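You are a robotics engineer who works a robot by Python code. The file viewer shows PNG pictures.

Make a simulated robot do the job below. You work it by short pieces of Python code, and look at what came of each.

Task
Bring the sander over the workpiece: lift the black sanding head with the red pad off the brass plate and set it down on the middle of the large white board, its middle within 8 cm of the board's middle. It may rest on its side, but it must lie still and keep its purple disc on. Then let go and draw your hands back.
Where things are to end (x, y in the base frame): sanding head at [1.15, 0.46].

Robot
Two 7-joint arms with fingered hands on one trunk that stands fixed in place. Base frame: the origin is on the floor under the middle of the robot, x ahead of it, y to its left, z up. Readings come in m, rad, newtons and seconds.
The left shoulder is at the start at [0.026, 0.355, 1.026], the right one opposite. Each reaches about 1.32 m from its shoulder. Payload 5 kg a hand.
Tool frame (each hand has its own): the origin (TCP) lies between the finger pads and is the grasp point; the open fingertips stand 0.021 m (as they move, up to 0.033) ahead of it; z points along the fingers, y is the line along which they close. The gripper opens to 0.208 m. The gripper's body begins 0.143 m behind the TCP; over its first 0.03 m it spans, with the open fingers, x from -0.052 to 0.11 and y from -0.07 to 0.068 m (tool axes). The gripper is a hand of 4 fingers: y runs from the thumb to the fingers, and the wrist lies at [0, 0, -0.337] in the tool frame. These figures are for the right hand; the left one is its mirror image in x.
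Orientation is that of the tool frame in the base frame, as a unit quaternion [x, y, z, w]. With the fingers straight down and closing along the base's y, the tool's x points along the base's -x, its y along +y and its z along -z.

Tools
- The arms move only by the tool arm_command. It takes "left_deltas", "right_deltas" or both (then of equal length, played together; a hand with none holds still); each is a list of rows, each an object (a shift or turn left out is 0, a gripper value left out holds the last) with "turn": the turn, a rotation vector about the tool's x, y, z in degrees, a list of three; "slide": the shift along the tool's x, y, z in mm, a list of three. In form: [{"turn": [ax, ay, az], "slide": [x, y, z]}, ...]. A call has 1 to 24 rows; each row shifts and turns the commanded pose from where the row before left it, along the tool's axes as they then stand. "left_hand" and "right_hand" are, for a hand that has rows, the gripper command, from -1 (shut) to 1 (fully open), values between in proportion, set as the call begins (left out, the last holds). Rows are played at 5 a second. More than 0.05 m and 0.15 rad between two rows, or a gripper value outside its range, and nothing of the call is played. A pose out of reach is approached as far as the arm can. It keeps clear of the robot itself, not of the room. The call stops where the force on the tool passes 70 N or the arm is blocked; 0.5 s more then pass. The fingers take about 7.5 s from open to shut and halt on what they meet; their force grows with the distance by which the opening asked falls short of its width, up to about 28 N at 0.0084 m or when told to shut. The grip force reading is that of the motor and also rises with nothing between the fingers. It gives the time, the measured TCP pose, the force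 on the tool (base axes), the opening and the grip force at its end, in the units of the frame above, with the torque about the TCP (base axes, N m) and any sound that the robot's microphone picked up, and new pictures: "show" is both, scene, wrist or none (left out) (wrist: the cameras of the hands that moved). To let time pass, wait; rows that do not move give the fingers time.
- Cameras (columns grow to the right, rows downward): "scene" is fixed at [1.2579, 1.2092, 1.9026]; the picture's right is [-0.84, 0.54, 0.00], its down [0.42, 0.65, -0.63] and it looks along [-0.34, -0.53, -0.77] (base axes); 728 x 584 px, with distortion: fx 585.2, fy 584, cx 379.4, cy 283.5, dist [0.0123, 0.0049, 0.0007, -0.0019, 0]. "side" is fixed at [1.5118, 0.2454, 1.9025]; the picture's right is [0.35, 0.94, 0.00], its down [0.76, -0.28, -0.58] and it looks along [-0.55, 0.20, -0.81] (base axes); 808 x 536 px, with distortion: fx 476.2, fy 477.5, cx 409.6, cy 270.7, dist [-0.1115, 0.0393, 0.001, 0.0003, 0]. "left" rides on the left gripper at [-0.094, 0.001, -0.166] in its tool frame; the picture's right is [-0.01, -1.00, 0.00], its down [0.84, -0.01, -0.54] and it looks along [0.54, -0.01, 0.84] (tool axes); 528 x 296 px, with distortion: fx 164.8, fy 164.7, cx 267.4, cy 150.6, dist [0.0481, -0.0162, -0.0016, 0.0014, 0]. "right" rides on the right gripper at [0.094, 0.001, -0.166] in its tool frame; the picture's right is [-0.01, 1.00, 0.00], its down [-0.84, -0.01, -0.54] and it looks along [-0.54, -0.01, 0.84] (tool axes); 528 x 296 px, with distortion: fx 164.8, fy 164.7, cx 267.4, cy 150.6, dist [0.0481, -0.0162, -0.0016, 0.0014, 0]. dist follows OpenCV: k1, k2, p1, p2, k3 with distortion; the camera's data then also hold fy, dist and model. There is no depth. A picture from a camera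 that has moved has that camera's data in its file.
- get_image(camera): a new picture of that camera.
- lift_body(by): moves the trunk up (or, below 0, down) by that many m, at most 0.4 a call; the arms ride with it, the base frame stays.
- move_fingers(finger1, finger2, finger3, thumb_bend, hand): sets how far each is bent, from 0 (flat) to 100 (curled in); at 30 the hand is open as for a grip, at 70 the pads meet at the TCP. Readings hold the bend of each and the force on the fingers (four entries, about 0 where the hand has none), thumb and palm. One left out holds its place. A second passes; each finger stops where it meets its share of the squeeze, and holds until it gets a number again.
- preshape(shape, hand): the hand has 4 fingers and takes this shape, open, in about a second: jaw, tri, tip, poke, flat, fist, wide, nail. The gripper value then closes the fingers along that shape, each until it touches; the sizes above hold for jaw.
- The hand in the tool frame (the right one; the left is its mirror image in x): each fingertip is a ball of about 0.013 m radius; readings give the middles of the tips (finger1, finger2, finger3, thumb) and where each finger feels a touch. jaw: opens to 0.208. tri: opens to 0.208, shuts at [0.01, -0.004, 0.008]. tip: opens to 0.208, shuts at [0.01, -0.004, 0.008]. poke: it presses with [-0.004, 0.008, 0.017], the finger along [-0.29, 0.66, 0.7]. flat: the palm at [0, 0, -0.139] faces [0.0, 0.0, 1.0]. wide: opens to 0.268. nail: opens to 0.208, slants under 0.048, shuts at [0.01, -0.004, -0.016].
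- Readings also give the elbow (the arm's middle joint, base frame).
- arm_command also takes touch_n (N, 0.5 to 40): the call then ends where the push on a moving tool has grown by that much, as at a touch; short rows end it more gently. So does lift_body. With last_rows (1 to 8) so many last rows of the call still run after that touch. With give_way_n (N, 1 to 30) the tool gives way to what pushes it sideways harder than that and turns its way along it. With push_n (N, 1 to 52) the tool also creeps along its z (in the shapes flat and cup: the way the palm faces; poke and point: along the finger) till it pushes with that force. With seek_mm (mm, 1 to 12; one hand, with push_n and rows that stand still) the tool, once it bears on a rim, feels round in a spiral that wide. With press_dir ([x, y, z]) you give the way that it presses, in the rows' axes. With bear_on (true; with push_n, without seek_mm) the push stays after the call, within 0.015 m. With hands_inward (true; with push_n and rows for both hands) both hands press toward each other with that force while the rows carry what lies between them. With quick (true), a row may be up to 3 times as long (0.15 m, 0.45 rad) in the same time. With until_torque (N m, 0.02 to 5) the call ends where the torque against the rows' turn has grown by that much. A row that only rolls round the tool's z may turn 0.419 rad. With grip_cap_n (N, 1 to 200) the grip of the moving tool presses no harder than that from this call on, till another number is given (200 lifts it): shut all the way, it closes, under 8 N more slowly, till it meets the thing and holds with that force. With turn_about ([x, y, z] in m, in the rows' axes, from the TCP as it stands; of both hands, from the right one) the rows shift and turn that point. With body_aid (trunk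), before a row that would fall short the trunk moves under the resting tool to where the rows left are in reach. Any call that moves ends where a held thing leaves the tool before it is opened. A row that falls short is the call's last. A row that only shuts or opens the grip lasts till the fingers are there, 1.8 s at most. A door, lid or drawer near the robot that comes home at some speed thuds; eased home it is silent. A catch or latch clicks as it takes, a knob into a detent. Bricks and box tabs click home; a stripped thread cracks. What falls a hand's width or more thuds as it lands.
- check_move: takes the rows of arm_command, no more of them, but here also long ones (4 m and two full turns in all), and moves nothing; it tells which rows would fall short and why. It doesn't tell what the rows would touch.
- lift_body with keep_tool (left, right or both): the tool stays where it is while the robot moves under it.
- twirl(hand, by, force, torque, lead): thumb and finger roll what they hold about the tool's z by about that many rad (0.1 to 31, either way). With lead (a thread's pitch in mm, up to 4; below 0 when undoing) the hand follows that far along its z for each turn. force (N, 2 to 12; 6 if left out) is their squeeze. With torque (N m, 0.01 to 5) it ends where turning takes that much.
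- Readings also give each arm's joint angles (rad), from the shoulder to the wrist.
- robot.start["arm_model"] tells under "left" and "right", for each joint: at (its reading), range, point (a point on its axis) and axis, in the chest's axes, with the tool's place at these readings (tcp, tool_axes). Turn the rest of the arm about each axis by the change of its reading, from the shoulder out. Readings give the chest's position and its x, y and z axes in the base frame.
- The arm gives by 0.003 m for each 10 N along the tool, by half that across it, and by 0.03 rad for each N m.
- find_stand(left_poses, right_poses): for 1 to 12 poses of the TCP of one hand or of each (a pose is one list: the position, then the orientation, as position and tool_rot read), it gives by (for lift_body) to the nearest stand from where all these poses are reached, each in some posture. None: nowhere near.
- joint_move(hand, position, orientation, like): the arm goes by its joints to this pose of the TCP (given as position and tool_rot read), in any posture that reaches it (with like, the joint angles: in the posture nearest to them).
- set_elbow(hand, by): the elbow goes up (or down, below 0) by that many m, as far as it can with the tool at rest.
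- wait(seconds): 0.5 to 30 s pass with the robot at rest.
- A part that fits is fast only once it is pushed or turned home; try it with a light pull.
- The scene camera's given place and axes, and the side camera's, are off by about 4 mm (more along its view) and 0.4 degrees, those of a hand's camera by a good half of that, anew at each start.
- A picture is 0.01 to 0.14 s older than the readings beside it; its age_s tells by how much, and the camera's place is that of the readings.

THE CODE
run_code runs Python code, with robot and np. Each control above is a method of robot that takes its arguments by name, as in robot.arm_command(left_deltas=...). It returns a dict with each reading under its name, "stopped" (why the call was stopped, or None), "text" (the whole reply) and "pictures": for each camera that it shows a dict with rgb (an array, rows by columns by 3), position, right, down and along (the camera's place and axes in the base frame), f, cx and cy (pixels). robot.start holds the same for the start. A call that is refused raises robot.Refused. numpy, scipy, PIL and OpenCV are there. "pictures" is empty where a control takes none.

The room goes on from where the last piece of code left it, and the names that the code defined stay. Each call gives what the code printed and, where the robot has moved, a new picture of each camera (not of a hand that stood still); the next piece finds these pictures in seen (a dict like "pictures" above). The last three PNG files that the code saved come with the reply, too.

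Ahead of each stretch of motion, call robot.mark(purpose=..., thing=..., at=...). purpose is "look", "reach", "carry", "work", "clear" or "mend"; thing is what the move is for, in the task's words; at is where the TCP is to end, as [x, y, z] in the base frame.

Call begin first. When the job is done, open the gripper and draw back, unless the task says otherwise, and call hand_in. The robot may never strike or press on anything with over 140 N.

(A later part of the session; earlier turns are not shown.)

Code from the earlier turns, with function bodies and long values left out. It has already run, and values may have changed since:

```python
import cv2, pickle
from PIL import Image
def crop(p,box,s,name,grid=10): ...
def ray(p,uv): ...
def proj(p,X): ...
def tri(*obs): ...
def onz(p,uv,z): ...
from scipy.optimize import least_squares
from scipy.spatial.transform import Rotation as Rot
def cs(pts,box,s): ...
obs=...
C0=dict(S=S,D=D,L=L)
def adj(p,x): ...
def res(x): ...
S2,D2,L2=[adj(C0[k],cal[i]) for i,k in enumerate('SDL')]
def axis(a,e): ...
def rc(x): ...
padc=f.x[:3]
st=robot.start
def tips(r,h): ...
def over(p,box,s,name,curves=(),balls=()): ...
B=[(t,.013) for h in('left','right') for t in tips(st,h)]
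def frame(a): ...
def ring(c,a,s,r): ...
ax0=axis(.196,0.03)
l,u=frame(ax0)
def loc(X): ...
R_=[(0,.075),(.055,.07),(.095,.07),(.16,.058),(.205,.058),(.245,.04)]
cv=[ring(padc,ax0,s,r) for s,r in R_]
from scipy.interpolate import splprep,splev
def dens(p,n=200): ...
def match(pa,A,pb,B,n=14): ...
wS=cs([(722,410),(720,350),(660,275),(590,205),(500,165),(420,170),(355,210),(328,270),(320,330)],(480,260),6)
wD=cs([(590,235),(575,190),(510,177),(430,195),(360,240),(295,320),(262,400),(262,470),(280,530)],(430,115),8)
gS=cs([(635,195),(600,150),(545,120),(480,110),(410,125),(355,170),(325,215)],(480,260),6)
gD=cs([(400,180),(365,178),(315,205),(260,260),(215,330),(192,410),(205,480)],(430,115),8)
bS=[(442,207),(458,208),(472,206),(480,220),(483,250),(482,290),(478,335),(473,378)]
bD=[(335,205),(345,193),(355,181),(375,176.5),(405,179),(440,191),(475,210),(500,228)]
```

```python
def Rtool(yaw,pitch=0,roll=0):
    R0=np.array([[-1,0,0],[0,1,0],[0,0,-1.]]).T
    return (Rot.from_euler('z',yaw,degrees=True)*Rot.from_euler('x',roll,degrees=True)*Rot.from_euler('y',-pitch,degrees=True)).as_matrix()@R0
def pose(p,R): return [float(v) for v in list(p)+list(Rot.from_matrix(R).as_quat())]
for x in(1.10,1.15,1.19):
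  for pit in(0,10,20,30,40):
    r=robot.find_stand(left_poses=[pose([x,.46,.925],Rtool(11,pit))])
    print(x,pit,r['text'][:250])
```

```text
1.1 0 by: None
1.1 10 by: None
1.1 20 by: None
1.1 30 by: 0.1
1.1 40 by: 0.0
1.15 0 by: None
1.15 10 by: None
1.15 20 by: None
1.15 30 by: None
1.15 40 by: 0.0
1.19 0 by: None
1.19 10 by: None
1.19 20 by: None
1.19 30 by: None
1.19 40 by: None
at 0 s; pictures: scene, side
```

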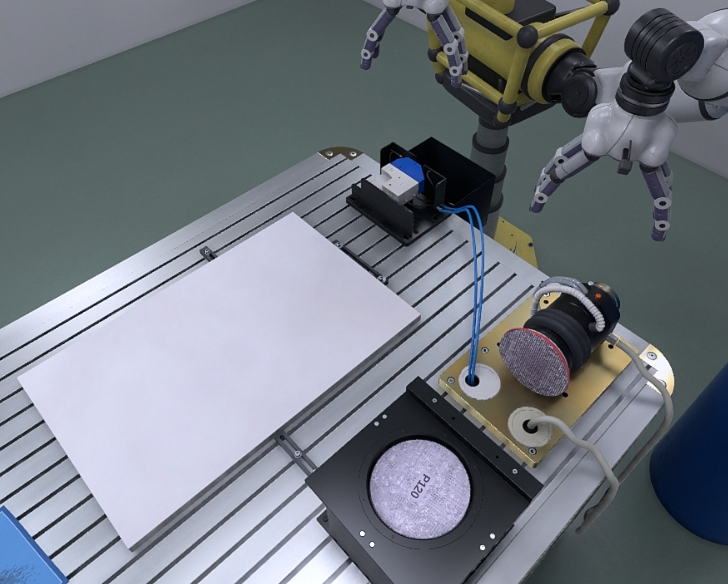

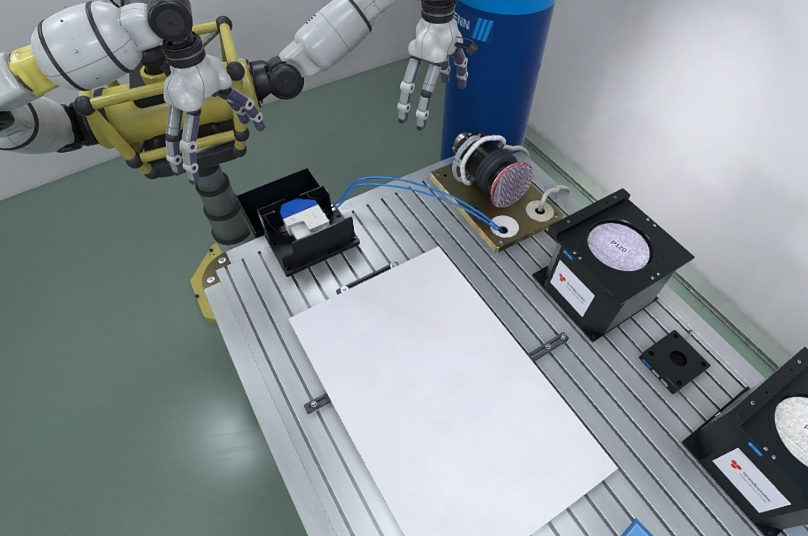

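```python
AM=st['arm_model']['left']
CP=np.array(st['chest position']);CA=np.array(st['chest axes']).T
def fk(q,dz=0,full=False):
    R=np.eye(3);t=np.zeros(3);pts=[]
    for i in range(7):
        p=np.array(AM['point'][i]);a=np.array(AM['axis'][i]);a/=np.linalg.norm(a)
        pts.append(R@p+t)
        Ri=Rot.from_rotvec(a*(q[i]-AM['at'][i])).as_matrix()
        t=t+R@(p-Ri@p);R=R@Ri
    W=lambda v:CP+[0,0,dz]+CA@v
    out=W(R@np.array(AM['tcp'])+t),CA@R@np.array(AM['tool_axes']).T
    return out+([W(p) for p in pts],) if full else out
q0=np.array(AM['at']);print(fk(q0))
for e in(.035,.1,.2,.3,.4,.5,.6):
    q=q0.copy();q[3]=e;pp=fk(q,full=True)[2];print(e,np.linalg.norm(pp[5]-pp[1]))
def cur(r): return np.array(r['left_position']),Rot.from_quat(r['left_tool_rot']).as_matrix()
def rows(p,R,way):
    out=[]
    for p2,R2 in way:
        out.append(dict(slide=[float(v) for v in R.T@(np.array(p2)-p)*1000],turn=[float(v) for v in Rot.from_matrix(R.T@R2).as_rotvec(degrees=True)]))
        p,R=np.array(p2),R2
    return out
p0,R0=cur(st)
for x,pit in[(1.1,20),(1.1,30),(1.15,30),(1.15,35),(1.19,40),(1.19,45)]:
    print(x,pit,robot.check_move(left_deltas=rows(p0,R0,[([x,.46,.935],Rtool(5,pit))]))['text'])
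```

```text
(array([0.42463111, 0.7278    , 1.10487425]), array([[-7.95339220e-01, -6.06183250e-01,  9.99700000e-05],
       [-6.06100000e-01,  7.95400000e-01,  0.00000000e+00],
       [-1.42000000e-05, -4.85300000e-05, -1.00000279e+00]]))
0.035 0.9811959712912901
0.1 0.9825379742968261
0.2 0.9825793319537375
0.3 0.9801686347692116
0.4 0.9753119369492721
0.5 0.9680214364618019
0.6 0.9583154462050699
1.1 20 left hand would fall short: row 1 (row 1: joint 1, 2 at its end (1 is at the shoulder); short by 0.124 m and 0.105 rad; the last pose is in reach with the trunk moved by 0.05 m; with body_aid the robot looks for a place from which the rows are in reach)
left fingertips at the last pose, as now bent (base frame): [[1.121, 0.579, 0.938], [1.066, 0.574, 0.918], [1.087, 0.341, 0.918], [1.141, 0.346, 0.938]]
1.1 30 left hand would fall short: row 1 (row 1: joint 1, 2 at its end (1 is at the shoulder); short by 0.064 m and 0.07 rad; another posture of the arm reaches the last pose; with body_aid the robot looks for a place from which the rows are in reach)
left fingertips at the last pose, as now bent (base frame): [[1.12, 0.579, 0.944], [1.07, 0.574, 0.914], [1.09, 0.341, 0.914], [1.14, 0.346, 0.943]]
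1.15 30 left hand would fall short: row 1 (row 1: joint 1, 2 at its end (1 is at the shoulder); short by 0.127 m and 0.105 rad; another posture of the arm reaches the last pose; with body_aid the robot looks for a place from which the rows are in reach)
left fingertips at the last pose, as now bent (base frame): [[1.17, 0.579, 0.944], [1.12, 0.574, 0.915], [1.14, 0.341, 0.914], [1.19, 0.346, 0.944]]
1.15 35 left hand would fall short: row 1 (row 1: joint 1, 2 at its end (1 is at the shoulder); short by 0.098 m and 0.105 rad; another posture of the arm reaches the last pose; with body_aid the robot looks for a place from which the rows are in reach)
left fingertips at the last pose, as now bent (base frame): [[1.169, 0.579, 0.946], [1.122, 0.575, 0.913], [1.142, 0.341, 0.913], [1.189, 0.346, 0.946]]
1.19 40 left hand would fall short: row 1 (row 1: joint 1, 2 at its end (1 is at the shoulder); short by 0.12 m and 0.122 rad; another posture of the arm reaches the last pose; with body_aid the robot looks for a place from which the rows are in reach)
left fingertips at the last pose, as now bent (base frame): [[1.208, 0.579, 0.949], [1.164, 0.575, 0.911], [1.184, 0.342, 0.911], [1.228, 0.345, 0.949]]
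1.19 45 left hand would fall short: row 1 (row 1: joint 1, 2 at its end (1 is at the shoulder); short by 0.089 m and 0.105 rad; another posture of the arm reaches the last pose; with body_aid the robot looks for a place from which the rows are in reach)
left fingertips at the last pose, as now bent (base frame): [[1.207, 0.578, 0.951], [1.166, 0.575, 0.91], [1.186, 0.342, 0.91], [1.227, 0.345, 0.951]]
at 0 s; pictures: scene, side
```

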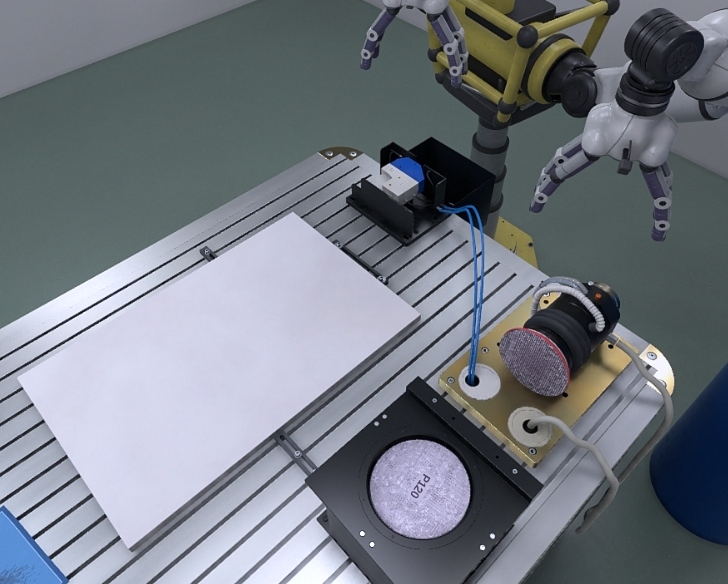

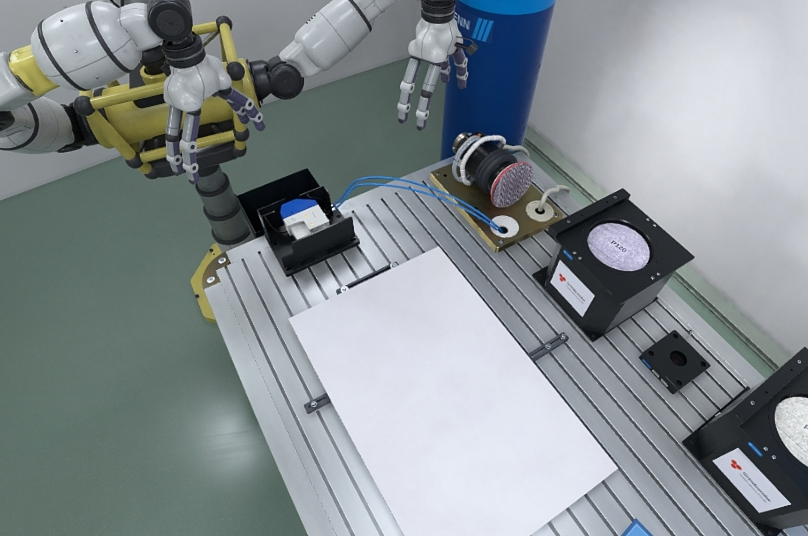

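```python
rng=np.array(AM['range'])
def ik(p,R,qs,dz,w=.02):
    def f(q):
        a,b=fk(q,dz);return np.r_[(a-p)*10,Rot.from_matrix(b@R.T).as_rotvec()*3,w*(q-qs)]
    s=least_squares(f,np.clip(qs,rng[:,0]+.051,rng[:,1]-.051),bounds=(rng[:,0]+.05,rng[:,1]-.05));return s.x,np.linalg.norm(s.fun[:6])
Rg=Rtool(11,0,-20);print(Rg[:,2])
g=padc-axis(.196,.06)*.076+Rg[:,2]*.003
pre=g-Rg[:,2]*.18;print(g,pre)
Rf=Rtool(101,0,-20);pf=np.array([1.115,.50,.94])
np.random.seed(0);seen_=[]
for k in range(40):
    qs=np.random.uniform(rng[:,0],rng[:,1]);qs[1]=np.random.uniform(0,1.3);qs[0]=np.random.uniform(.5,2.8)
    q,e=ik(pre,Rg,qs,.17,.005)
    if e>.01:continue
    qq=q.copy();mm=9;em=0
    for t in np.linspace(0,1,10):
        qq,e=ik(g+(pf-g)*t+[0,0,.12*np.sin(np.pi*t)],Rtool(11+90*t,0,-20),qq,.17);mm=min(mm,np.delete(np.minimum(qq-rng[:,0],rng[:,1]-qq),3).min());em=max(em,e)
    print(q.round(2),'elbow',fk(q,.17,True)[2][3].round(2),'->',qq.round(2),round(mm,2),round(em,3))
print('tank',[onz(S2,u_,0) for u_ in[(650,465),(660,503),(685,532),(725,545)]])
```

```text
[ 0.06526052 -0.33573627 -0.93969262]
[0.6186474  0.85947631 0.94486737] [0.6069005  0.91990884 1.11401204]
[ 2.54  0.65  2.52  0.93  0.22  1.57 -2.26] elbow [0.28 0.68 1.5 ] -> [1.71 0.07 2.35 0.17 0.78 1.22 0.  ] 0.05 0.016
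[ 2.52  0.62  2.47  0.93  0.28  1.58 -2.3 ] elbow [0.29 0.67 1.5 ] -> [1.71 0.07 2.35 0.17 0.78 1.22 0.  ] 0.05 0.016
[ 2.08  1.28 -1.71  0.93  1.85 -1.96  1.51] elbow [0.19 0.83 1.28] -> [ 1.69  0.21 -2.52  0.08  2.62 -1.23  2.95] 0.05 0.68
[ 2.15  0.41  1.81  0.93 -2.08 -1.84  0.52] elbow [0.42 0.59 1.43] -> [ 1.67 -0.09  1.63  0.45 -1.58 -1.25  2.95] 0.05 0.095
[-0.46  2.25 -0.16  0.93 -0.34  1.59 -1.98] elbow [0.2  0.76 1.46] -> [-1.1   2.52  0.8   1.16 -1.25  0.79  0.61] 0.05 0.989
[ 2.08  1.29 -1.71  0.93 -1.29  1.96 -1.63] elbow [0.19 0.83 1.28] -> [ 1.68  0.2  -1.86  0.16 -1.34  1.26  0.15] 0.37 0.016
[ 2.02  0.4   1.61  0.93 -1.85 -1.96  0.46] elbow [0.44 0.59 1.38] -> [ 1.67 -0.09  1.62  0.45 -1.57 -1.25  2.95] 0.05 0.095
[ 2.02  0.4   1.61  0.93 -1.85 -1.96  0.46] elbow [0.44 0.59 1.38] -> [ 1.67 -0.09  1.62  0.45 -1.57 -1.25  2.95] 0.05 0.095
[ 2.08  1.28 -1.71  0.93  1.85 -1.96  1.51] elbow [0.19 0.83 1.28] -> [ 1.69  0.21 -2.52  0.08  2.62 -1.23  2.95] 0.05 0.68
[-0.45  2.16  0.01  0.93 -0.51  1.62 -1.9 ] elbow [0.19 0.78 1.43] -> [-1.1   2.52  0.8   1.16 -1.25  0.79  0.61] 0.05 0.989
[ 2.24  0.44  1.97  0.93  0.88  1.75 -2.57] elbow [0.39 0.6  1.45] -> [ 1.68  0.05  1.93  0.17  1.21  1.25 -0.02] 0.28 0.016
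[-0.62  2.52 -0.67  0.93  0.27  1.58 -2.29] elbow [0.29 0.67 1.5 ] -> [-1.1   2.52  0.8   1.16 -1.25  0.79  0.61] 0.05 0.989
[ 2.41  0.53  2.24  0.93  0.55  1.64 -2.43] elbow [0.34 0.64 1.49] -> [ 1.7   0.06  2.18  0.17  0.95  1.23 -0.01] 0.22 0.016
[ 2.5   0.6   2.42  0.93 -2.81 -1.59  0.82] elbow [0.3  0.66 1.5 ] -> [ 1.67 -0.08  1.66  0.45 -1.6  -1.24  2.95] 0.05 0.095
[ 2.08  1.28 -1.71  0.93  1.85 -1.96  1.51] elbow [0.19 0.83 1.28] -> [ 1.69  0.21 -2.52  0.08  2.62 -1.23  2.95] 0.05 0.68
[ 2.02  0.4   1.61  0.93  1.29  1.96 -2.68] elbow [0.44 0.59 1.38] -> [ 1.66  0.05  1.62  0.17  1.52  1.27 -0.02] 0.19 0.016
[ 2.02  0.4   1.61  0.93  1.29  1.96 -2.68] elbow [0.44 0.59 1.38] -> [ 1.66  0.05  1.62  0.17  1.52  1.27 -0.02] 0.19 0.016
[-0.46  2.25 -0.15  0.93 -0.34  1.59 -1.98] elbow [0.2  0.76 1.46] -> [-1.1   2.52  0.8   1.16 -1.25  0.79  0.61] 0.05 0.989
[ 2.54  0.65  2.52  0.93  0.22  1.57 -2.26] elbow [0.28 0.68 1.5 ] -> [1.71 0.07 2.35 0.17 0.78 1.22 0.  ] 0.05 0.016
[-0.45  2.17  0.01  0.93 -0.51  1.62 -1.9 ] elbow [0.19 0.78 1.43] -> [-1.1   2.52  0.8   1.16 -1.25  0.79  0.61] 0.05 0.989
[-0.5   2.02  0.36  0.93 -0.8   1.72 -1.77] elbow [0.17 0.81 1.38] -> [-1.1   2.52  0.8   1.16 -1.25  0.79  0.61] 0.05 0.989
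[ 2.02  0.4   1.61  0.93 -1.85 -1.96  0.46] elbow [0.44 0.59 1.38] -> [ 1.67 -0.09  1.62  0.45 -1.57 -1.25  2.95] 0.05 0.095
[ 2.08  1.29 -1.71  0.93 -1.29  1.96 -1.63] elbow [0.19 0.83 1.28] -> [ 1.68  0.2  -1.86  0.16 -1.34  1.26  0.15] 0.37 0.016
[ 2.2   0.43  1.9   0.93 -2.18 -1.79  0.55] elbow [0.4  0.6  1.44] -> [ 1.67 -0.08  1.64  0.45 -1.58 -1.25  2.95] 0.05 0.095
[ 2.08  1.28 -1.71  0.93  1.85 -1.96  1.51] elbow [0.19 0.83 1.28] -> [ 1.69  0.21 -2.52  0.08  2.62 -1.23  2.95] 0.05 0.68
[ 2.26  0.45  1.99  0.93  0.85  1.74 -2.55] elbow [0.38 0.61 1.46] -> [ 1.69  0.05  1.95  0.17  1.18  1.25 -0.02] 0.28 0.016
[ 2.02  0.4   1.61  0.93 -1.85 -1.96  0.46] elbow [0.44 0.59 1.38] -> [ 1.67 -0.09  1.62  0.45 -1.57 -1.25  2.95] 0.05 0.095
[ 2.02  0.4   1.61  0.93 -1.85 -1.96  0.46] elbow [0.44 0.59 1.38] -> [ 1.67 -0.09  1.62  0.45 -1.57 -1.25  2.95] 0.05 0.095
[ 2.02  0.4   1.61  0.93 -1.85 -1.96  0.46] elbow [0.44 0.59 1.38] -> [ 1.67 -0.09  1.62  0.45 -1.57 -1.25  2.95] 0.05 0.095
tank [array([0.0708, 1.0543, 0.    ]), array([0.1441, 1.1565, 0.    ]), array([0.1508, 1.2581, 0.    ]), array([0.0796, 1.3492, 0.    ])]
at 0 s; pictures: none, as the robot has not moved
```

```python
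for dz in(.17,.2):
  for qs in([2.08,1.29,-1.71,.93,-1.29,1.9,-1.63],[2.4,1.2,-2.0,.93,-1.1,1.8,-1.63],[1.7,1.3,-1.4,.93,-1.4,1.9,-1.63]):
    q,e=ik(pre,Rg,np.array(qs),dz,.01)
    print(dz,q.round(2),e)
    for t in np.linspace(0,1,7):
        a,b,pp=fk(q0+(q-q0)*t,dz,True);print('   ',a.round(3),b[:,2].round(2),pp[3].round(2))
```

```text
0.17 [ 2.09  1.29 -1.72  0.93 -1.29  1.96 -1.63] 2.0937829240604515e-06
    [0.425 0.728 1.275] [ 0.  0. -1.] [-0.01  0.8   1.45]
    [0.409 0.822 1.234] [ 0.08 -0.17 -0.98] [-0.04  0.83  1.37]
    [0.419 0.88  1.168] [ 0.13 -0.31 -0.94] [-0.03  0.85  1.29]
    [0.456 0.903 1.104] [ 0.14 -0.41 -0.9 ] [0.01 0.86 1.23]
    [0.512 0.905 1.066] [ 0.11 -0.46 -0.88] [0.07 0.86 1.21]
    [0.568 0.904 1.067] [ 0.08 -0.43 -0.9 ] [0.14 0.85 1.22]
    [0.607 0.92  1.114] [ 0.07 -0.34 -0.94] [0.19 0.83 1.28]
0.17 [ 2.32  1.26 -2.09  0.93 -1.15  1.88 -1.66] 3.1837532289899952e-06
    [0.425 0.728 1.275] [ 0.  0. -1.] [-0.01  0.8   1.45]
    [0.406 0.821 1.221] [ 0.08 -0.2  -0.98] [-0.05  0.83  1.36]
    [0.42  0.87  1.142] [ 0.12 -0.37 -0.92] [-0.04  0.85  1.28]
    [0.466 0.881 1.073] [ 0.12 -0.48 -0.87] [0.01 0.86 1.22]
    [0.527 0.876 1.038] [ 0.09 -0.52 -0.85] [0.08 0.86 1.21]
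    [0.581 0.882 1.05 ] [ 0.06 -0.47 -0.88] [0.14 0.85 1.24]
    [0.607 0.92  1.114] [ 0.07 -0.34 -0.94] [0.18 0.83 1.31]
0.17 [ 2.08  1.29 -1.71  0.93 -1.29  1.96 -1.63] 0.00010574541858269806
    [0.425 0.728 1.275] [ 0.  0. -1.] [-0.01  0.8   1.45]
    [0.409 0.822 1.234] [ 0.08 -0.17 -0.98] [-0.04  0.83  1.37]
    [0.419 0.88  1.168] [ 0.13 -0.31 -0.94] [-0.03  0.85  1.29]
    [0.456 0.903 1.104] [ 0.14 -0.41 -0.9 ] [0.01 0.86 1.23]
    [0.511 0.905 1.066] [ 0.12 -0.46 -0.88] [0.07 0.86 1.21]
    [0.568 0.904 1.067] [ 0.08 -0.43 -0.9 ] [0.14 0.85 1.22]
    [0.607 0.92  1.114] [ 0.07 -0.34 -0.94] [0.19 0.83 1.28]
0.2 [ 2.05  1.31 -1.73  0.97 -1.28  1.91 -1.63] 2.8721607456679876e-06
    [0.425 0.728 1.305] [ 0.  0. -1.] [-0.01  0.8   1.48]
    [0.41  0.82  1.262] [ 0.08 -0.16 -0.98] [-0.04  0.83  1.4 ]
    [0.419 0.877 1.195] [ 0.13 -0.3  -0.94] [-0.04  0.85  1.32]
    [0.455 0.901 1.128] [ 0.14 -0.41 -0.9 ] [0.   0.86 1.26]
    [0.509 0.904 1.085] [ 0.12 -0.45 -0.88] [0.06 0.86 1.24]
    [0.565 0.904 1.078] [ 0.08 -0.43 -0.9 ] [0.13 0.85 1.25]
    [0.607 0.92  1.114] [ 0.07 -0.34 -0.94] [0.18 0.84 1.29]
0.2 [ 2.29  1.29 -2.1   0.97 -1.15  1.84 -1.66] 2.992859957393311e-06
    [0.425 0.728 1.305] [ 0.  0. -1.] [-0.01  0.8   1.48]
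    [0.407 0.82  1.249] [ 0.08 -0.2  -0.98] [-0.05  0.83  1.39]
    [0.42  0.869 1.17 ] [ 0.12 -0.37 -0.92] [-0.04  0.85  1.31]
    [0.464 0.881 1.098] [ 0.12 -0.48 -0.87] [0.01 0.86 1.25]
    [0.524 0.876 1.057] [ 0.09 -0.51 -0.85] [0.07 0.86 1.24]
    [0.578 0.882 1.061] [ 0.06 -0.46 -0.88] [0.13 0.85 1.26]
    [0.607 0.92  1.114] [ 0.07 -0.34 -0.94] [0.17 0.83 1.32]
0.2 [ 1.88  1.31 -1.47  0.97 -1.36  1.96 -1.62] 3.986157109626313e-05
    [0.425 0.728 1.305] [ 0.  0. -1.] [-0.01  0.8   1.48]
    [0.414 0.819 1.269] [ 0.08 -0.14 -0.99] [-0.04  0.83  1.4 ]
    [0.421 0.88  1.21 ] [ 0.13 -0.27 -0.95] [-0.03  0.85  1.33]
    [0.453 0.91  1.147] [ 0.15 -0.36 -0.92] [0.   0.86 1.27]
    [0.503 0.917 1.103] [ 0.13 -0.41 -0.9 ] [0.06 0.86 1.24]
    [0.559 0.915 1.089] [ 0.09 -0.41 -0.91] [0.13 0.85 1.24]
    [0.607 0.92  1.114] [ 0.07 -0.34 -0.94] [0.18 0.84 1.28]
at 0 s; pictures: none, as the robot has not moved
```

```python
pre=g-Rg[:,2]*.21
q,e=ik(pre,Rg,np.array([2.15,1.3,-1.85,.95,-1.25,1.9,-1.63]),.195,.01);print(q.round(2),e)
zmin=min((fk(q0+(q-q0)*t,.195)[0]+np.array(st['left_fingertips'])@fk(q0+(q-q0)*t,.195)[1].T)[:,2].min() for t in np.linspace(0,1,30));print('lowest tip',zmin)
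assert e<.01 and zmin>1.02
robot.mark(purpose='reach',thing='sanding head',at=[float(v) for v in g])
r=robot.lift_body(by=.195);print(r['stopped'],r['left_position'],r['chest position'],r['chest axes'])
r=robot.joint_move(hand='left',position=pose(pre,Rg)[:3],orientation=pose(pre,Rg)[3:],like=[float(v) for v in q]);print(r['text'])
```

```text
[ 2.17  1.27 -1.84  0.89 -1.25  1.94 -1.66] 8.331251226776633e-06
lowest tip 1.0114787994049603
Traceback (most recent call last):
  File "code11", line 4, in <module>
    assert e<.01 and zmin>1.02
           ^^^^^^^^^^^^^^^^^^^
AssertionError
at 0 s; pictures: none, as the robot has not moved
```

```python
ax1=axis(.196,.06)
cloud=np.vstack([ring(padc,ax1,s,r_) for s,r_ in[(0,.075),(.05,.07),(.09,.07),(.13,.1),(.16,.1),(.2,.075),(.245,.04)]]+[np.linspace([.526,.93,.96],[.5,1.06,.95],10)])
cl=[]
for t in np.linspace(0,1,30):
    a,b=fk(q0+(q-q0)*t,.195);T=a+np.array(st['left_fingertips'])@b.T
    cl.append(np.linalg.norm(T[:,None]-cloud,axis=2).min()-.013)
print(np.round(cl,3))
assert min(cl)>.035
robot.mark(purpose='reach',thing='sanding head',at=[float(v) for v in g])
r=robot.lift_body(by=.195);print(r['stopped'],r['left_position'],r['chest position'],r['chest axes'])
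r=robot.joint_move(hand='left',position=pose(pre,Rg)[:3],orientation=pose(pre,Rg)[3:],like=[float(v) for v in q]);print(r['text'])
```

```text
[0.28  0.274 0.263 0.251 0.238 0.225 0.212 0.199 0.185 0.172 0.158 0.145
 0.132 0.121 0.11  0.1   0.091 0.076 0.062 0.051 0.045 0.045 0.051 0.055
 0.059 0.066 0.075 0.087 0.104 0.123]
None [0.4244, 0.7289, 1.2996] [-0.0009, 0.0005, 1.2219] [[1.0, 0.0, -0.0002], [0.0, 1.0, -0.0001], [0.0002, 0.0001, 1.0]]
clock: 11.1
left_position: [0.6063, 0.9305, 1.1423]
left_tool_rot: [-0.092, 0.981, -0.173, 0.017]
left_force: [0.5, -0.2, -0.4]
left_wrist_torque: [0.02, 0.0, -0.04]
left_grip_width: 0.2078
left_finger_force: 0.1
left_shape: jaw
left_bend: [30.0, 30.0, 30.0, 30.0]
left_finger forces: [0.0, 0.0, 0.0, 0.0, 0.1, 0.0]
left_fingertips: [[-0.0283, 0.1171, 0.008], [0.0291, 0.117, 0.0085], [0.028, -0.1175, 0.0075], [-0.0282, -0.1174, 0.0074]]
left_joint angles: [2.115, 1.257, -1.815, 0.869, -1.258, 1.943, -1.674]
left_elbow: [0.1898, 0.8272, 1.3151]
right_position: [0.4505, 0.129, 1.3289]
right_tool_rot: [-0.319, 0.948, 0.0, 0.001]
right_force: [-0.2, 0.6, 0.2]
right_wrist_torque: [0.0, 0.01, 0.04]
right_grip_width: 0.2078
right_finger_force: 0.0
right_shape: jaw
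right_bend: [30.0, 30.0, 30.0, 30.0]
right_finger forces: [0.1, 0.0, 0.0, 0.0, 0.0, 0.0]
right_fingertips: [[0.0291, 0.1163, 0.0089], [-0.0294, 0.1163, 0.0089], [-0.0291, -0.1158, 0.0085], [0.0292, -0.1172, 0.0081]]
right_joint angles: [2.302, 0.023, -1.485, 1.45, -0.848, 1.73, 2.44]
right_elbow: [0.3991, -0.331, 1.564]
trunk travel left (down, up): [-0.6, 0.021]
chest position: [0.0002, 0.0009, 1.2234]
chest axes: [[1.0, -0.0001, -0.0001], [0.0001, 1.0, 0.0], [0.0001, 0.0, 1.0]]
at 11 s; pictures: scene, right, left, side
```

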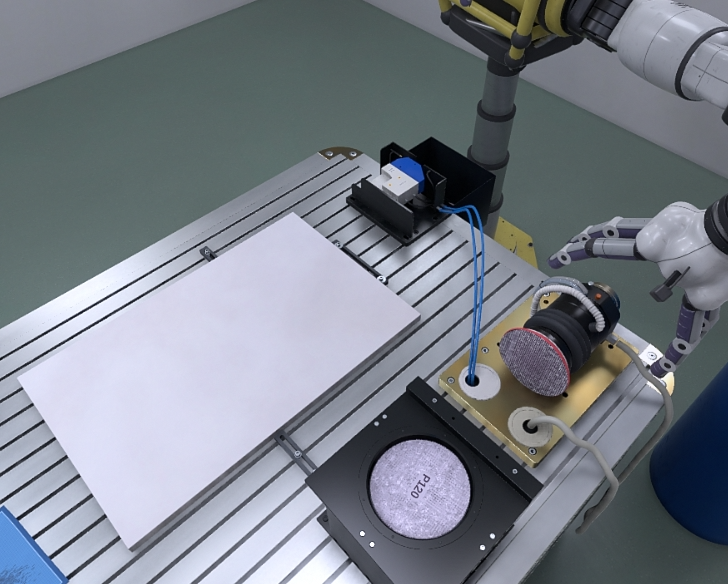

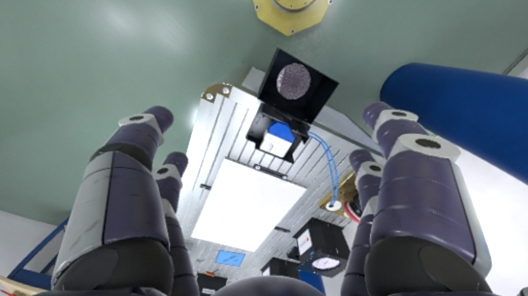

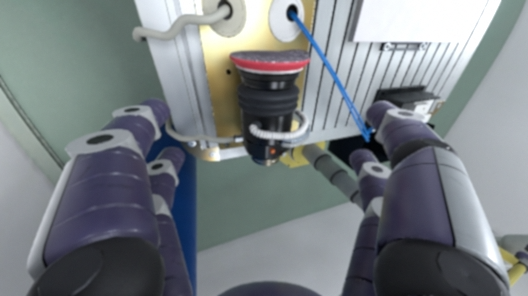

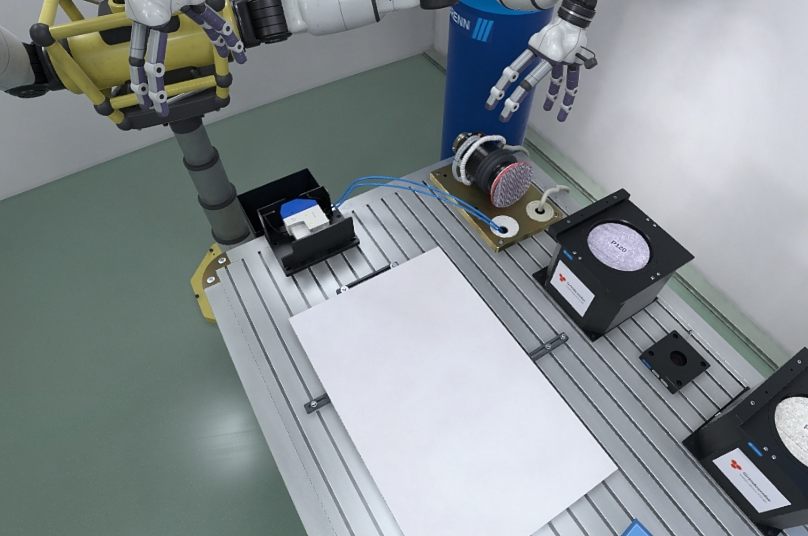

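```python
r1=r;P1=dict(seen)
def avg(cam,n=5):
    ims=[robot.get_image(camera=cam)['pictures'][cam] for _ in range(n)]
    p=dict(ims[-1]);p['rgb']=np.mean([i['rgb'] for i in ims],0).round().astype(np.uint8);return p
def gam(p,g_=.6):
    q=dict(p);q['rgb']=(255*(p['rgb']/255.)**g_).astype(np.uint8);return q
L1=P1['left']
crop(gam(L1),(195,35,335,180),7,'a.png')
over(gam(L1),(195,35,335,180),7,'b.png',[ring(padc,ax1,s,r_) for s,r_ in[(0,.075),(.05,.066),(.09,.066),(.2,.058),(.245,.04)]])
crop(gam(P1['scene']),(480,260,650,410),6,'c.png')
```

```text
at 11 s; pictures: a.png, b.png, c.png
```

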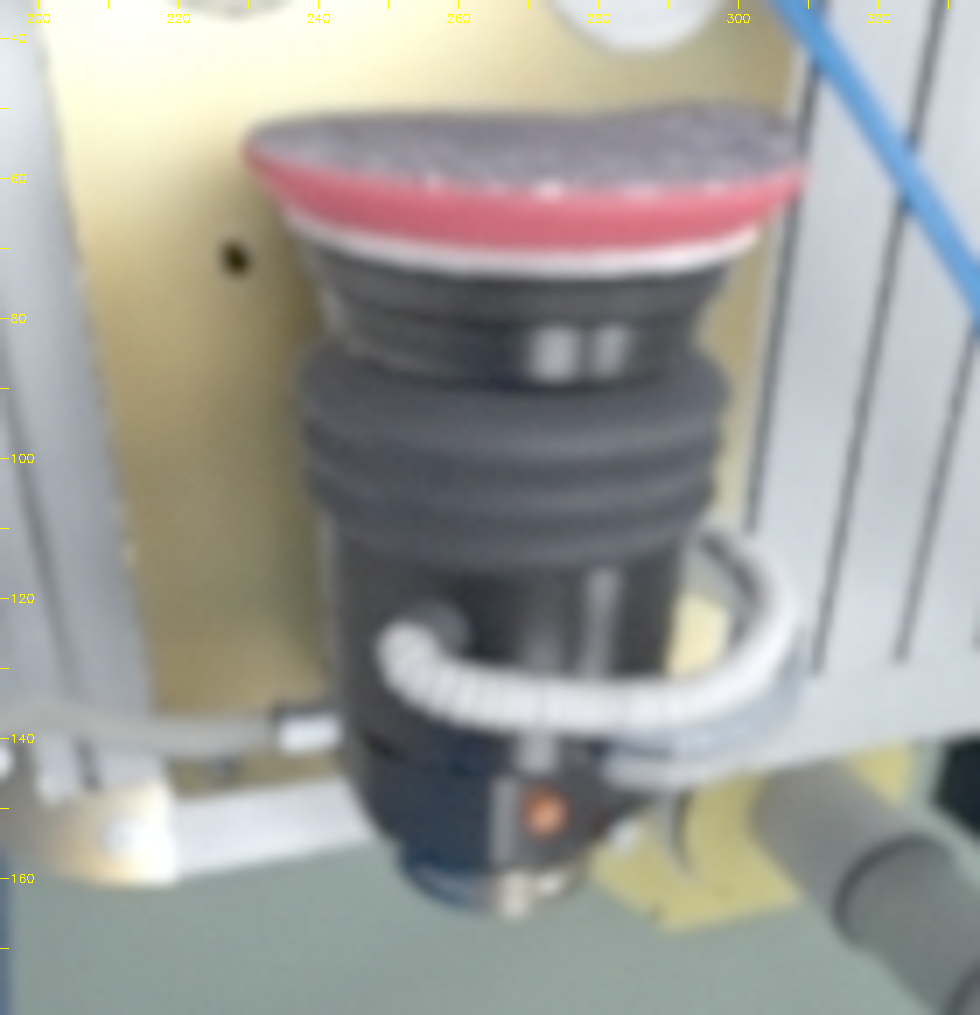

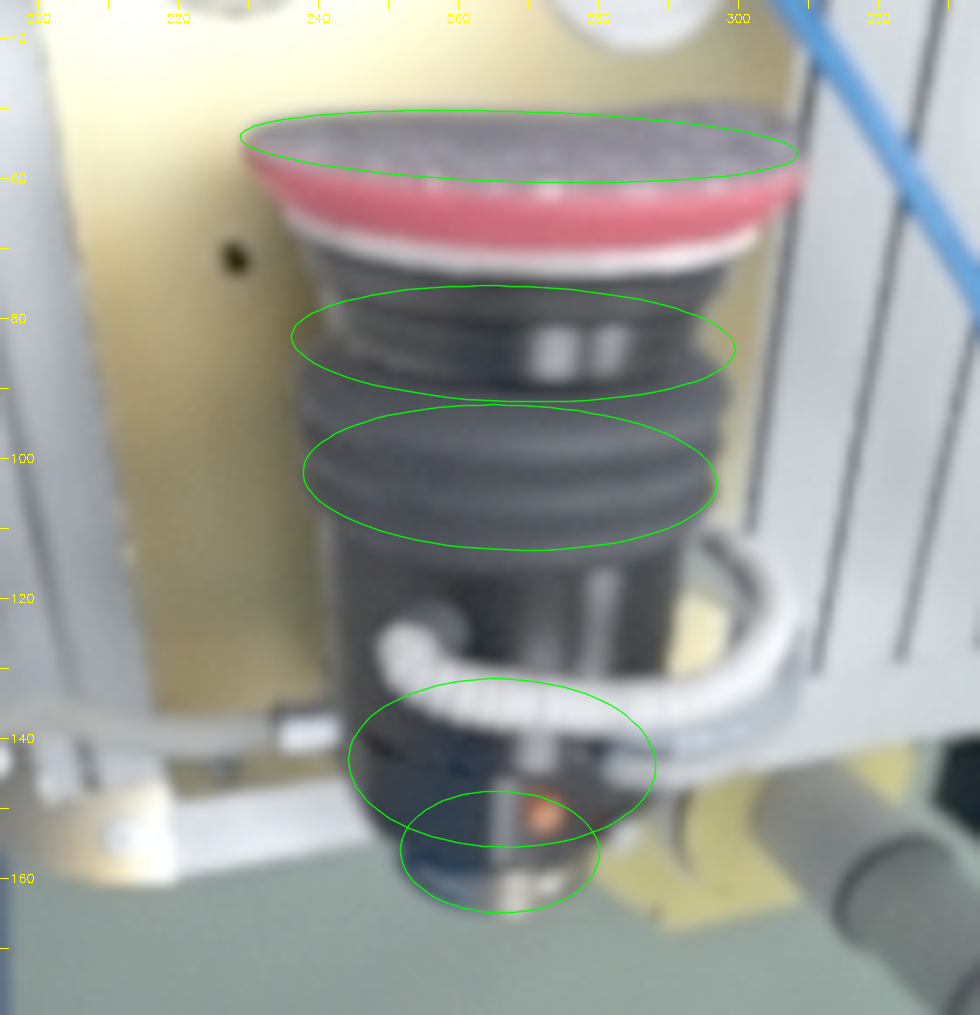

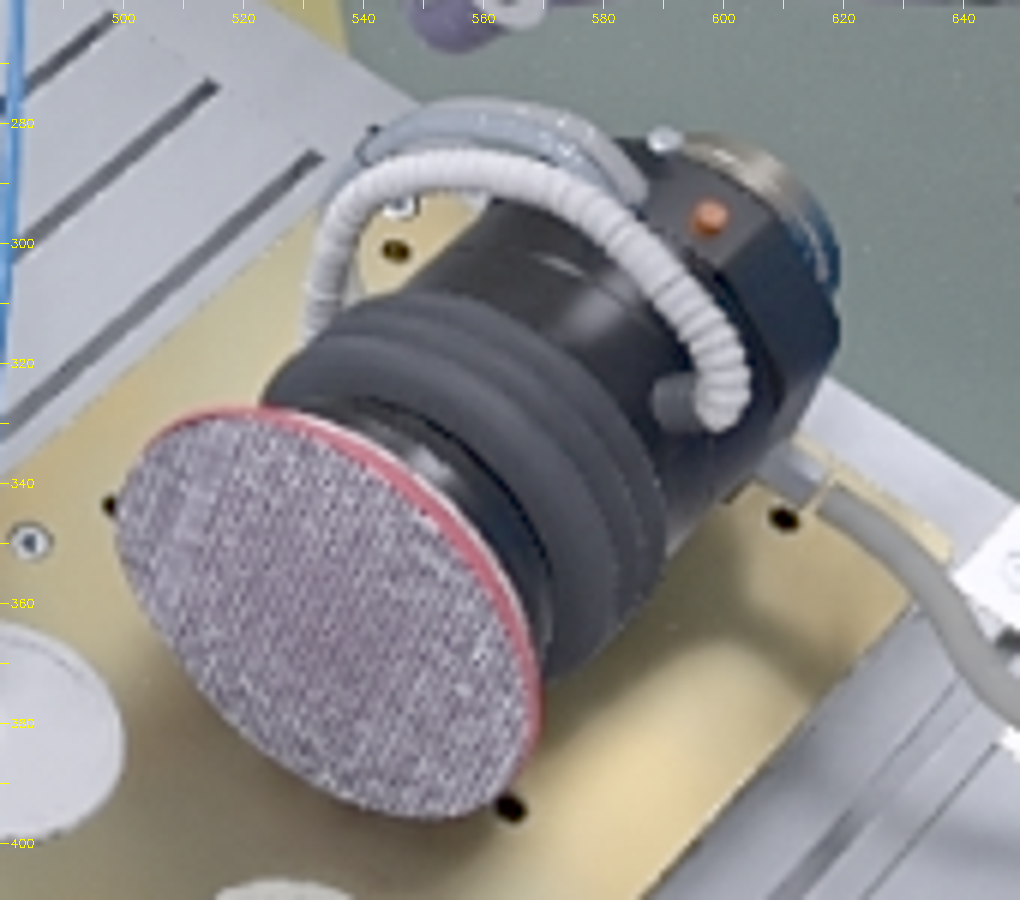

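```python
obs2=[dict(o) for o in obs]
obs2[0]['M']=(272.3,150.7);obs2[1]['M']=(283.5,153.5)
obs2.append(dict(S=(564.5,394),M=(228,71.3)))
obs2.append(dict(S=(651.3,355),M=(212,154),L=(167.5,17.5)))
obs2[7]['M']=(353,41)
C0['M']=L1
Rl0=cur(st)[1];Rl1=cur(r1)[1]
def cams(x):
    C={k:adj(C0[k],x[6*i:6*i+6]) for i,k in enumerate('SD')}
    C['L']=adj(C0['L'],np.r_[Rl0@x[12:15],Rl0@x[15:18]]);C['M']=adj(C0['M'],np.r_[Rl1@x[12:15],Rl1@x[15:18]]);return C
def res2(x):
    C=cams(x);r=[]
    for o,X in zip(obs2,x[18:].reshape(-1,3)):
        for k,v in o.items(): r+=list((proj(C[k],X)[0]-v)/.6)
    sg=np.array([.004]*3+[.007]*3)
    return np.array(r+list(x[:6]/sg)+list(x[6:12]/sg)+list(x[12:18]/sg/.55))
X0=np.array([tri(*[(C0[k],v) for k,v in o.items()])[0] for o in obs2])
so2=least_squares(res2,np.r_[np.zeros(18),X0.ravel()],x_scale=.01,loss='soft_l1');print(so2.cost,so2.x[:18].reshape(3,6).round(4));print(so2.x[18:].reshape(-1,3).round(4))
C=cams(so2.x);S2,D2,L2,M2=C['S'],C['D'],C['L'],C['M']
f=least_squares(rc,[.7,.87,.94,.2,0,.075]);print(f.x.round(4));padc=f.x[:3]
def sil(p,uv,c,a):
    o,d=ray(p,uv);n=np.cross(d,a);n/=np.linalg.norm(n)
    t=np.linalg.lstsq(np.c_[d,a],c-o,rcond=None)[0];return round(t[1],4),round((o-c)@n,4)
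for nm,a,b in[('pad',(243,152),(806,178)),('white',(283,215),(757,238)),('neck',(325,305),(700,315)),('neck end',(330,335),(697,345)),('bel1',(296,388),(730,392)),('bel2',(300,440),(722,447)),('bel3',(308,485),(714,490)),('bel end',(322,515),(690,525)),('body',(325,600),(680,620)),('body2',(332,690),(670,680))]:
    print(nm,[sil(M2,q_,padc,ax1) for q_ in cs([a,b],(195,35),7)])
l,u=frame(ax1);ax0=ax1
print('stub',loc(tri((S2,(591,326)),(M2,(257,124.5)))[0]),'hose end',loc(tri((S2,(600,327)),(M2,(252.5,127)))[0]),'plug',loc(tri((S2,(616,342)),(M2,(233,138.5)))[0]),'hose low',loc(tri((D2,(468,183)),(M2,(296,112)))[0]))
```

```text
4.525541213154183 [[ 0.0003  0.0005  0.004  -0.0052  0.0031 -0.0065]
 [-0.0012  0.0019 -0.0001  0.004   0.0021 -0.0038]
 [ 0.0012 -0.0011  0.0002 -0.0006  0.0019 -0.    ]]
[[0.5103 0.8487 1.0093]
 [0.5024 0.8195 1.0131]
 [0.7467 0.9497 0.8798]
 [0.7753 0.9872 0.8769]
 [0.512  0.7453 0.8799]
 [0.4939 0.7284 0.8788]
 [0.8475 0.1782 0.8781]
 [0.7638 0.6179 0.8747]
 [1.4478 0.7454 0.8722]
 [1.139  0.7498 0.8687]
 [1.0809 0.1826 0.8734]
 [0.8048 0.3331 0.8708]
 [0.777  0.4825 0.8714]
 [0.6428 0.9361 0.8798]
 [0.4077 0.9628 0.8546]]
[0.6921 0.8741 0.9552 0.1951 0.0732 0.0748]
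pad [(np.float64(0.0042), np.float64(-0.075)), (np.float64(0.0061), np.float64(0.0767))]
white [(np.float64(0.019), np.float64(-0.066)), (np.float64(0.0211), np.float64(0.0662))]
neck [(np.float64(0.0421), np.float64(-0.0563)), (np.float64(0.0419), np.float64(0.0533))]
neck end [(np.float64(0.0502), np.float64(-0.0554)), (np.float64(0.0501), np.float64(0.0535))]
bel1 [(np.float64(0.0645), np.float64(-0.0664)), (np.float64(0.0621), np.float64(0.0648))]
bel2 [(np.float64(0.0799), np.float64(-0.0666)), (np.float64(0.0784), np.float64(0.0647))]
bel3 [(np.float64(0.094), np.float64(-0.0652)), (np.float64(0.0919), np.float64(0.0641))]
bel end [(np.float64(0.1041), np.float64(-0.0616)), (np.float64(0.1042), np.float64(0.0581))]
body [(np.float64(0.1335), np.float64(-0.0627)), (np.float64(0.1377), np.float64(0.0588))]
body2 [(np.float64(0.1681), np.float64(-0.0626)), (np.float64(0.161), np.float64(0.058))]
stub [0.1198 0.0394 0.0459] hose end [0.1132 0.0554 0.065 ] plug [ 0.189   0.0819 -0.0271] hose low [ 0.1192 -0.0808 -0.0226]
at 11 s; pictures: none, as the robot has not moved
```

```python
from scipy.interpolate import CubicSpline,PchipInterpolator
Rg=Rtool(11.2,0,-20)
g=padc-ax1*.079+l*.001-Rg[:,2]*.002;print('grasp',g)
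def final(mid,yaw,zb=.875):
    Rz=Rot.from_euler('z',yaw-11.2,degrees=True).as_matrix()
    m0=padc-ax1*.12;off=Rz@(g-m0)
    return np.array([mid[0]+off[0],mid[1]+off[1],g[2]+zb-.8795]),Rz@Rg
p1,R1=cur(r1)
for mx in(1.10,1.11,1.115,1.12):
    pf,Rf=final([mx,.457],107)
    way=[(g,Rg),(g+[0,0,.12],Rg)]
    for t in(.25,.5,.75,1):
        way.append((g+(pf-g)*t+[0,-.08*np.sin(np.pi*t),.12 if t<1 else .04],Rtool(11.2+(107-11.2)*t,0,-20)))
    way.append((pf,Rf))
    print(mx,pf.round(3),robot.check_move(left_deltas=rows(p1,R1,way))['text'])
```

```text
grasp [0.61440507 0.86037595 0.95230409]
1.1 [1.086 0.496 0.948] every row is in reach
left fingertips at the last pose, as now bent (base frame): [[0.976, 0.493, 0.9], [0.993, 0.438, 0.9], [1.203, 0.503, 0.979], [1.186, 0.559, 0.979]]
1.11 [1.096 0.496 0.948] every row is in reach
left fingertips at the last pose, as now bent (base frame): [[0.986, 0.493, 0.9], [1.003, 0.438, 0.9], [1.213, 0.503, 0.979], [1.196, 0.559, 0.979]]
1.115 [1.101 0.496 0.948] every row is in reach
left fingertips at the last pose, as now bent (base frame): [[0.991, 0.493, 0.9], [1.008, 0.438, 0.9], [1.218, 0.503, 0.979], [1.201, 0.559, 0.979]]
1.12 [1.106 0.496 0.948] left hand would fall short: row 6 (row 6: the arm is stretched; short by 0.006 m and 0.017 rad; another posture of the arm reaches the last pose; with body_aid the robot looks for a place from which the rows are in reach)
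left fingertips at the last pose, as now bent (base frame): [[0.996, 0.493, 0.9], [1.013, 0.438, 0.9], [1.223, 0.503, 0.979], [1.206, 0.559, 0.979]]
at 11 s; pictures: scene, side
```

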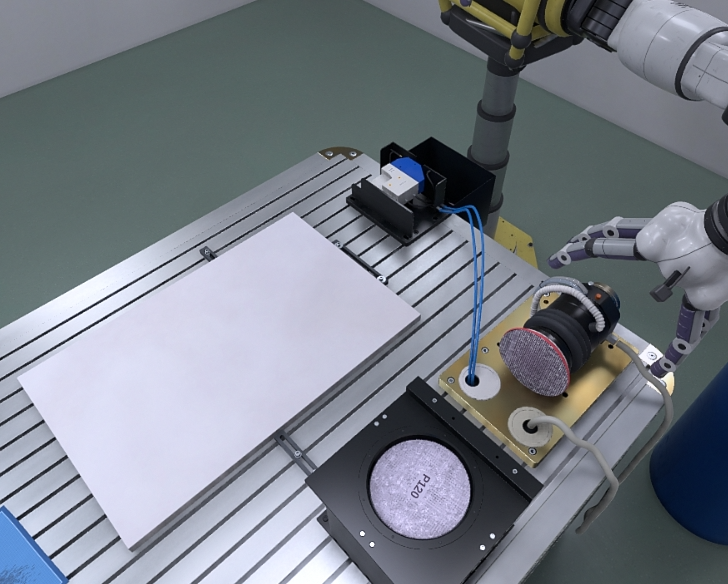

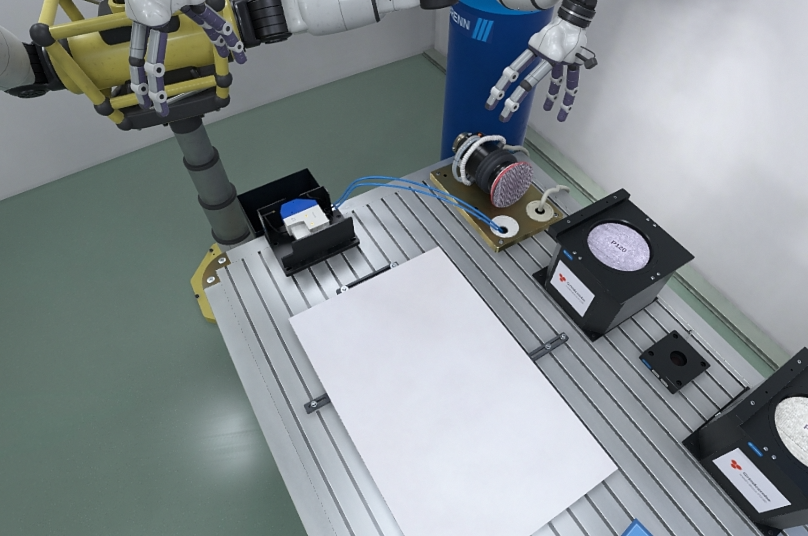

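```python
from scipy.spatial.transform import Slerp
def line(p,R,p2,R2,n,ease=True):
    sl=Slerp([0,1],Rot.from_matrix([R,R2]));t=np.arange(1,n+1)/n
    if ease:t=t*t*(3-2*t)
    return [(p+(np.array(p2)-p)*k,sl(k).as_matrix()) for k in t]
def brief(r):
    print('stopped',r['stopped']);print('\n'.join(x for x in r['text'].split('\n') if not x.startswith('right') and not x.startswith('chest axes')))
robot.mark(purpose='reach',thing='sanding head',at=[float(v) for v in g])
pa=g-Rg[:,2]*.05
r=robot.arm_command(left_deltas=rows(p1,R1,line(p1,R1,pa,Rg,11)),left_hand=.53,show='both');brief(r)
r2=r
Rl2=cur(r2)[1]
def hand(r):
    R=cur(r)[1];return adj(r['pictures']['left'],np.r_[R@so2.x[12:15],R@so2.x[15:18]])
Tg=g+np.array(r['left_fingertips'])@Rg.T
print([loc(t) for t in Tg],Tg[:,2])
over(gam(hand(r)),(130,0,410,230),4,'a.png',[ring(padc,ax1,s,r_) for s,r_ in[(0,.075),(.079,.0655)]],[(t,.013) for t in Tg])
crop(gam(r['pictures']['scene']),(480,240,700,420),5,'b.png')
```

```text
stopped None
clock: 13.5
left_position: [0.6087, 0.8755, 0.9989]
left_tool_rot: [-0.096, 0.98, -0.172, 0.018]
left_force: [0.7, -0.4, 0.2]
left_wrist_torque: [0.01, 0.03, 0.05]
left_grip_width: 0.1556
left_finger_force: 0.0
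left_shape: jaw
left_bend: [40.0, 40.0, 40.0, 40.0]
left_finger forces: [0.0, 0.0, 0.0, 0.1, 0.0, 0.1]
left_fingertips: [[-0.029, 0.0916, 0.0088], [0.0287, 0.0921, 0.008], [0.0283, -0.0918, 0.0077], [-0.0292, -0.0917, 0.0092]]
left_joint angles: [1.972, 1.396, -1.873, 1.187, -1.194, 1.682, -1.553]
left_elbow: [0.1388, 0.8507, 1.2604]
left joints allow a turn about the tool's z of: [1.396, -4.538]
trunk travel left (down, up): [-0.6, 0.021]
chest position: [0.0001, 0.0005, 1.2219]
[array([ 0.0523,  0.0847, -0.0394]), array([ 0.1098,  0.0855, -0.0354]), array([ 0.1057, -0.0872,  0.0277]), array([ 0.0484, -0.0876,  0.0228])] [0.91270575 0.9132865  0.97646591 0.97502217]
at 14 s; pictures: scene, left, side, a.png, b.png
```

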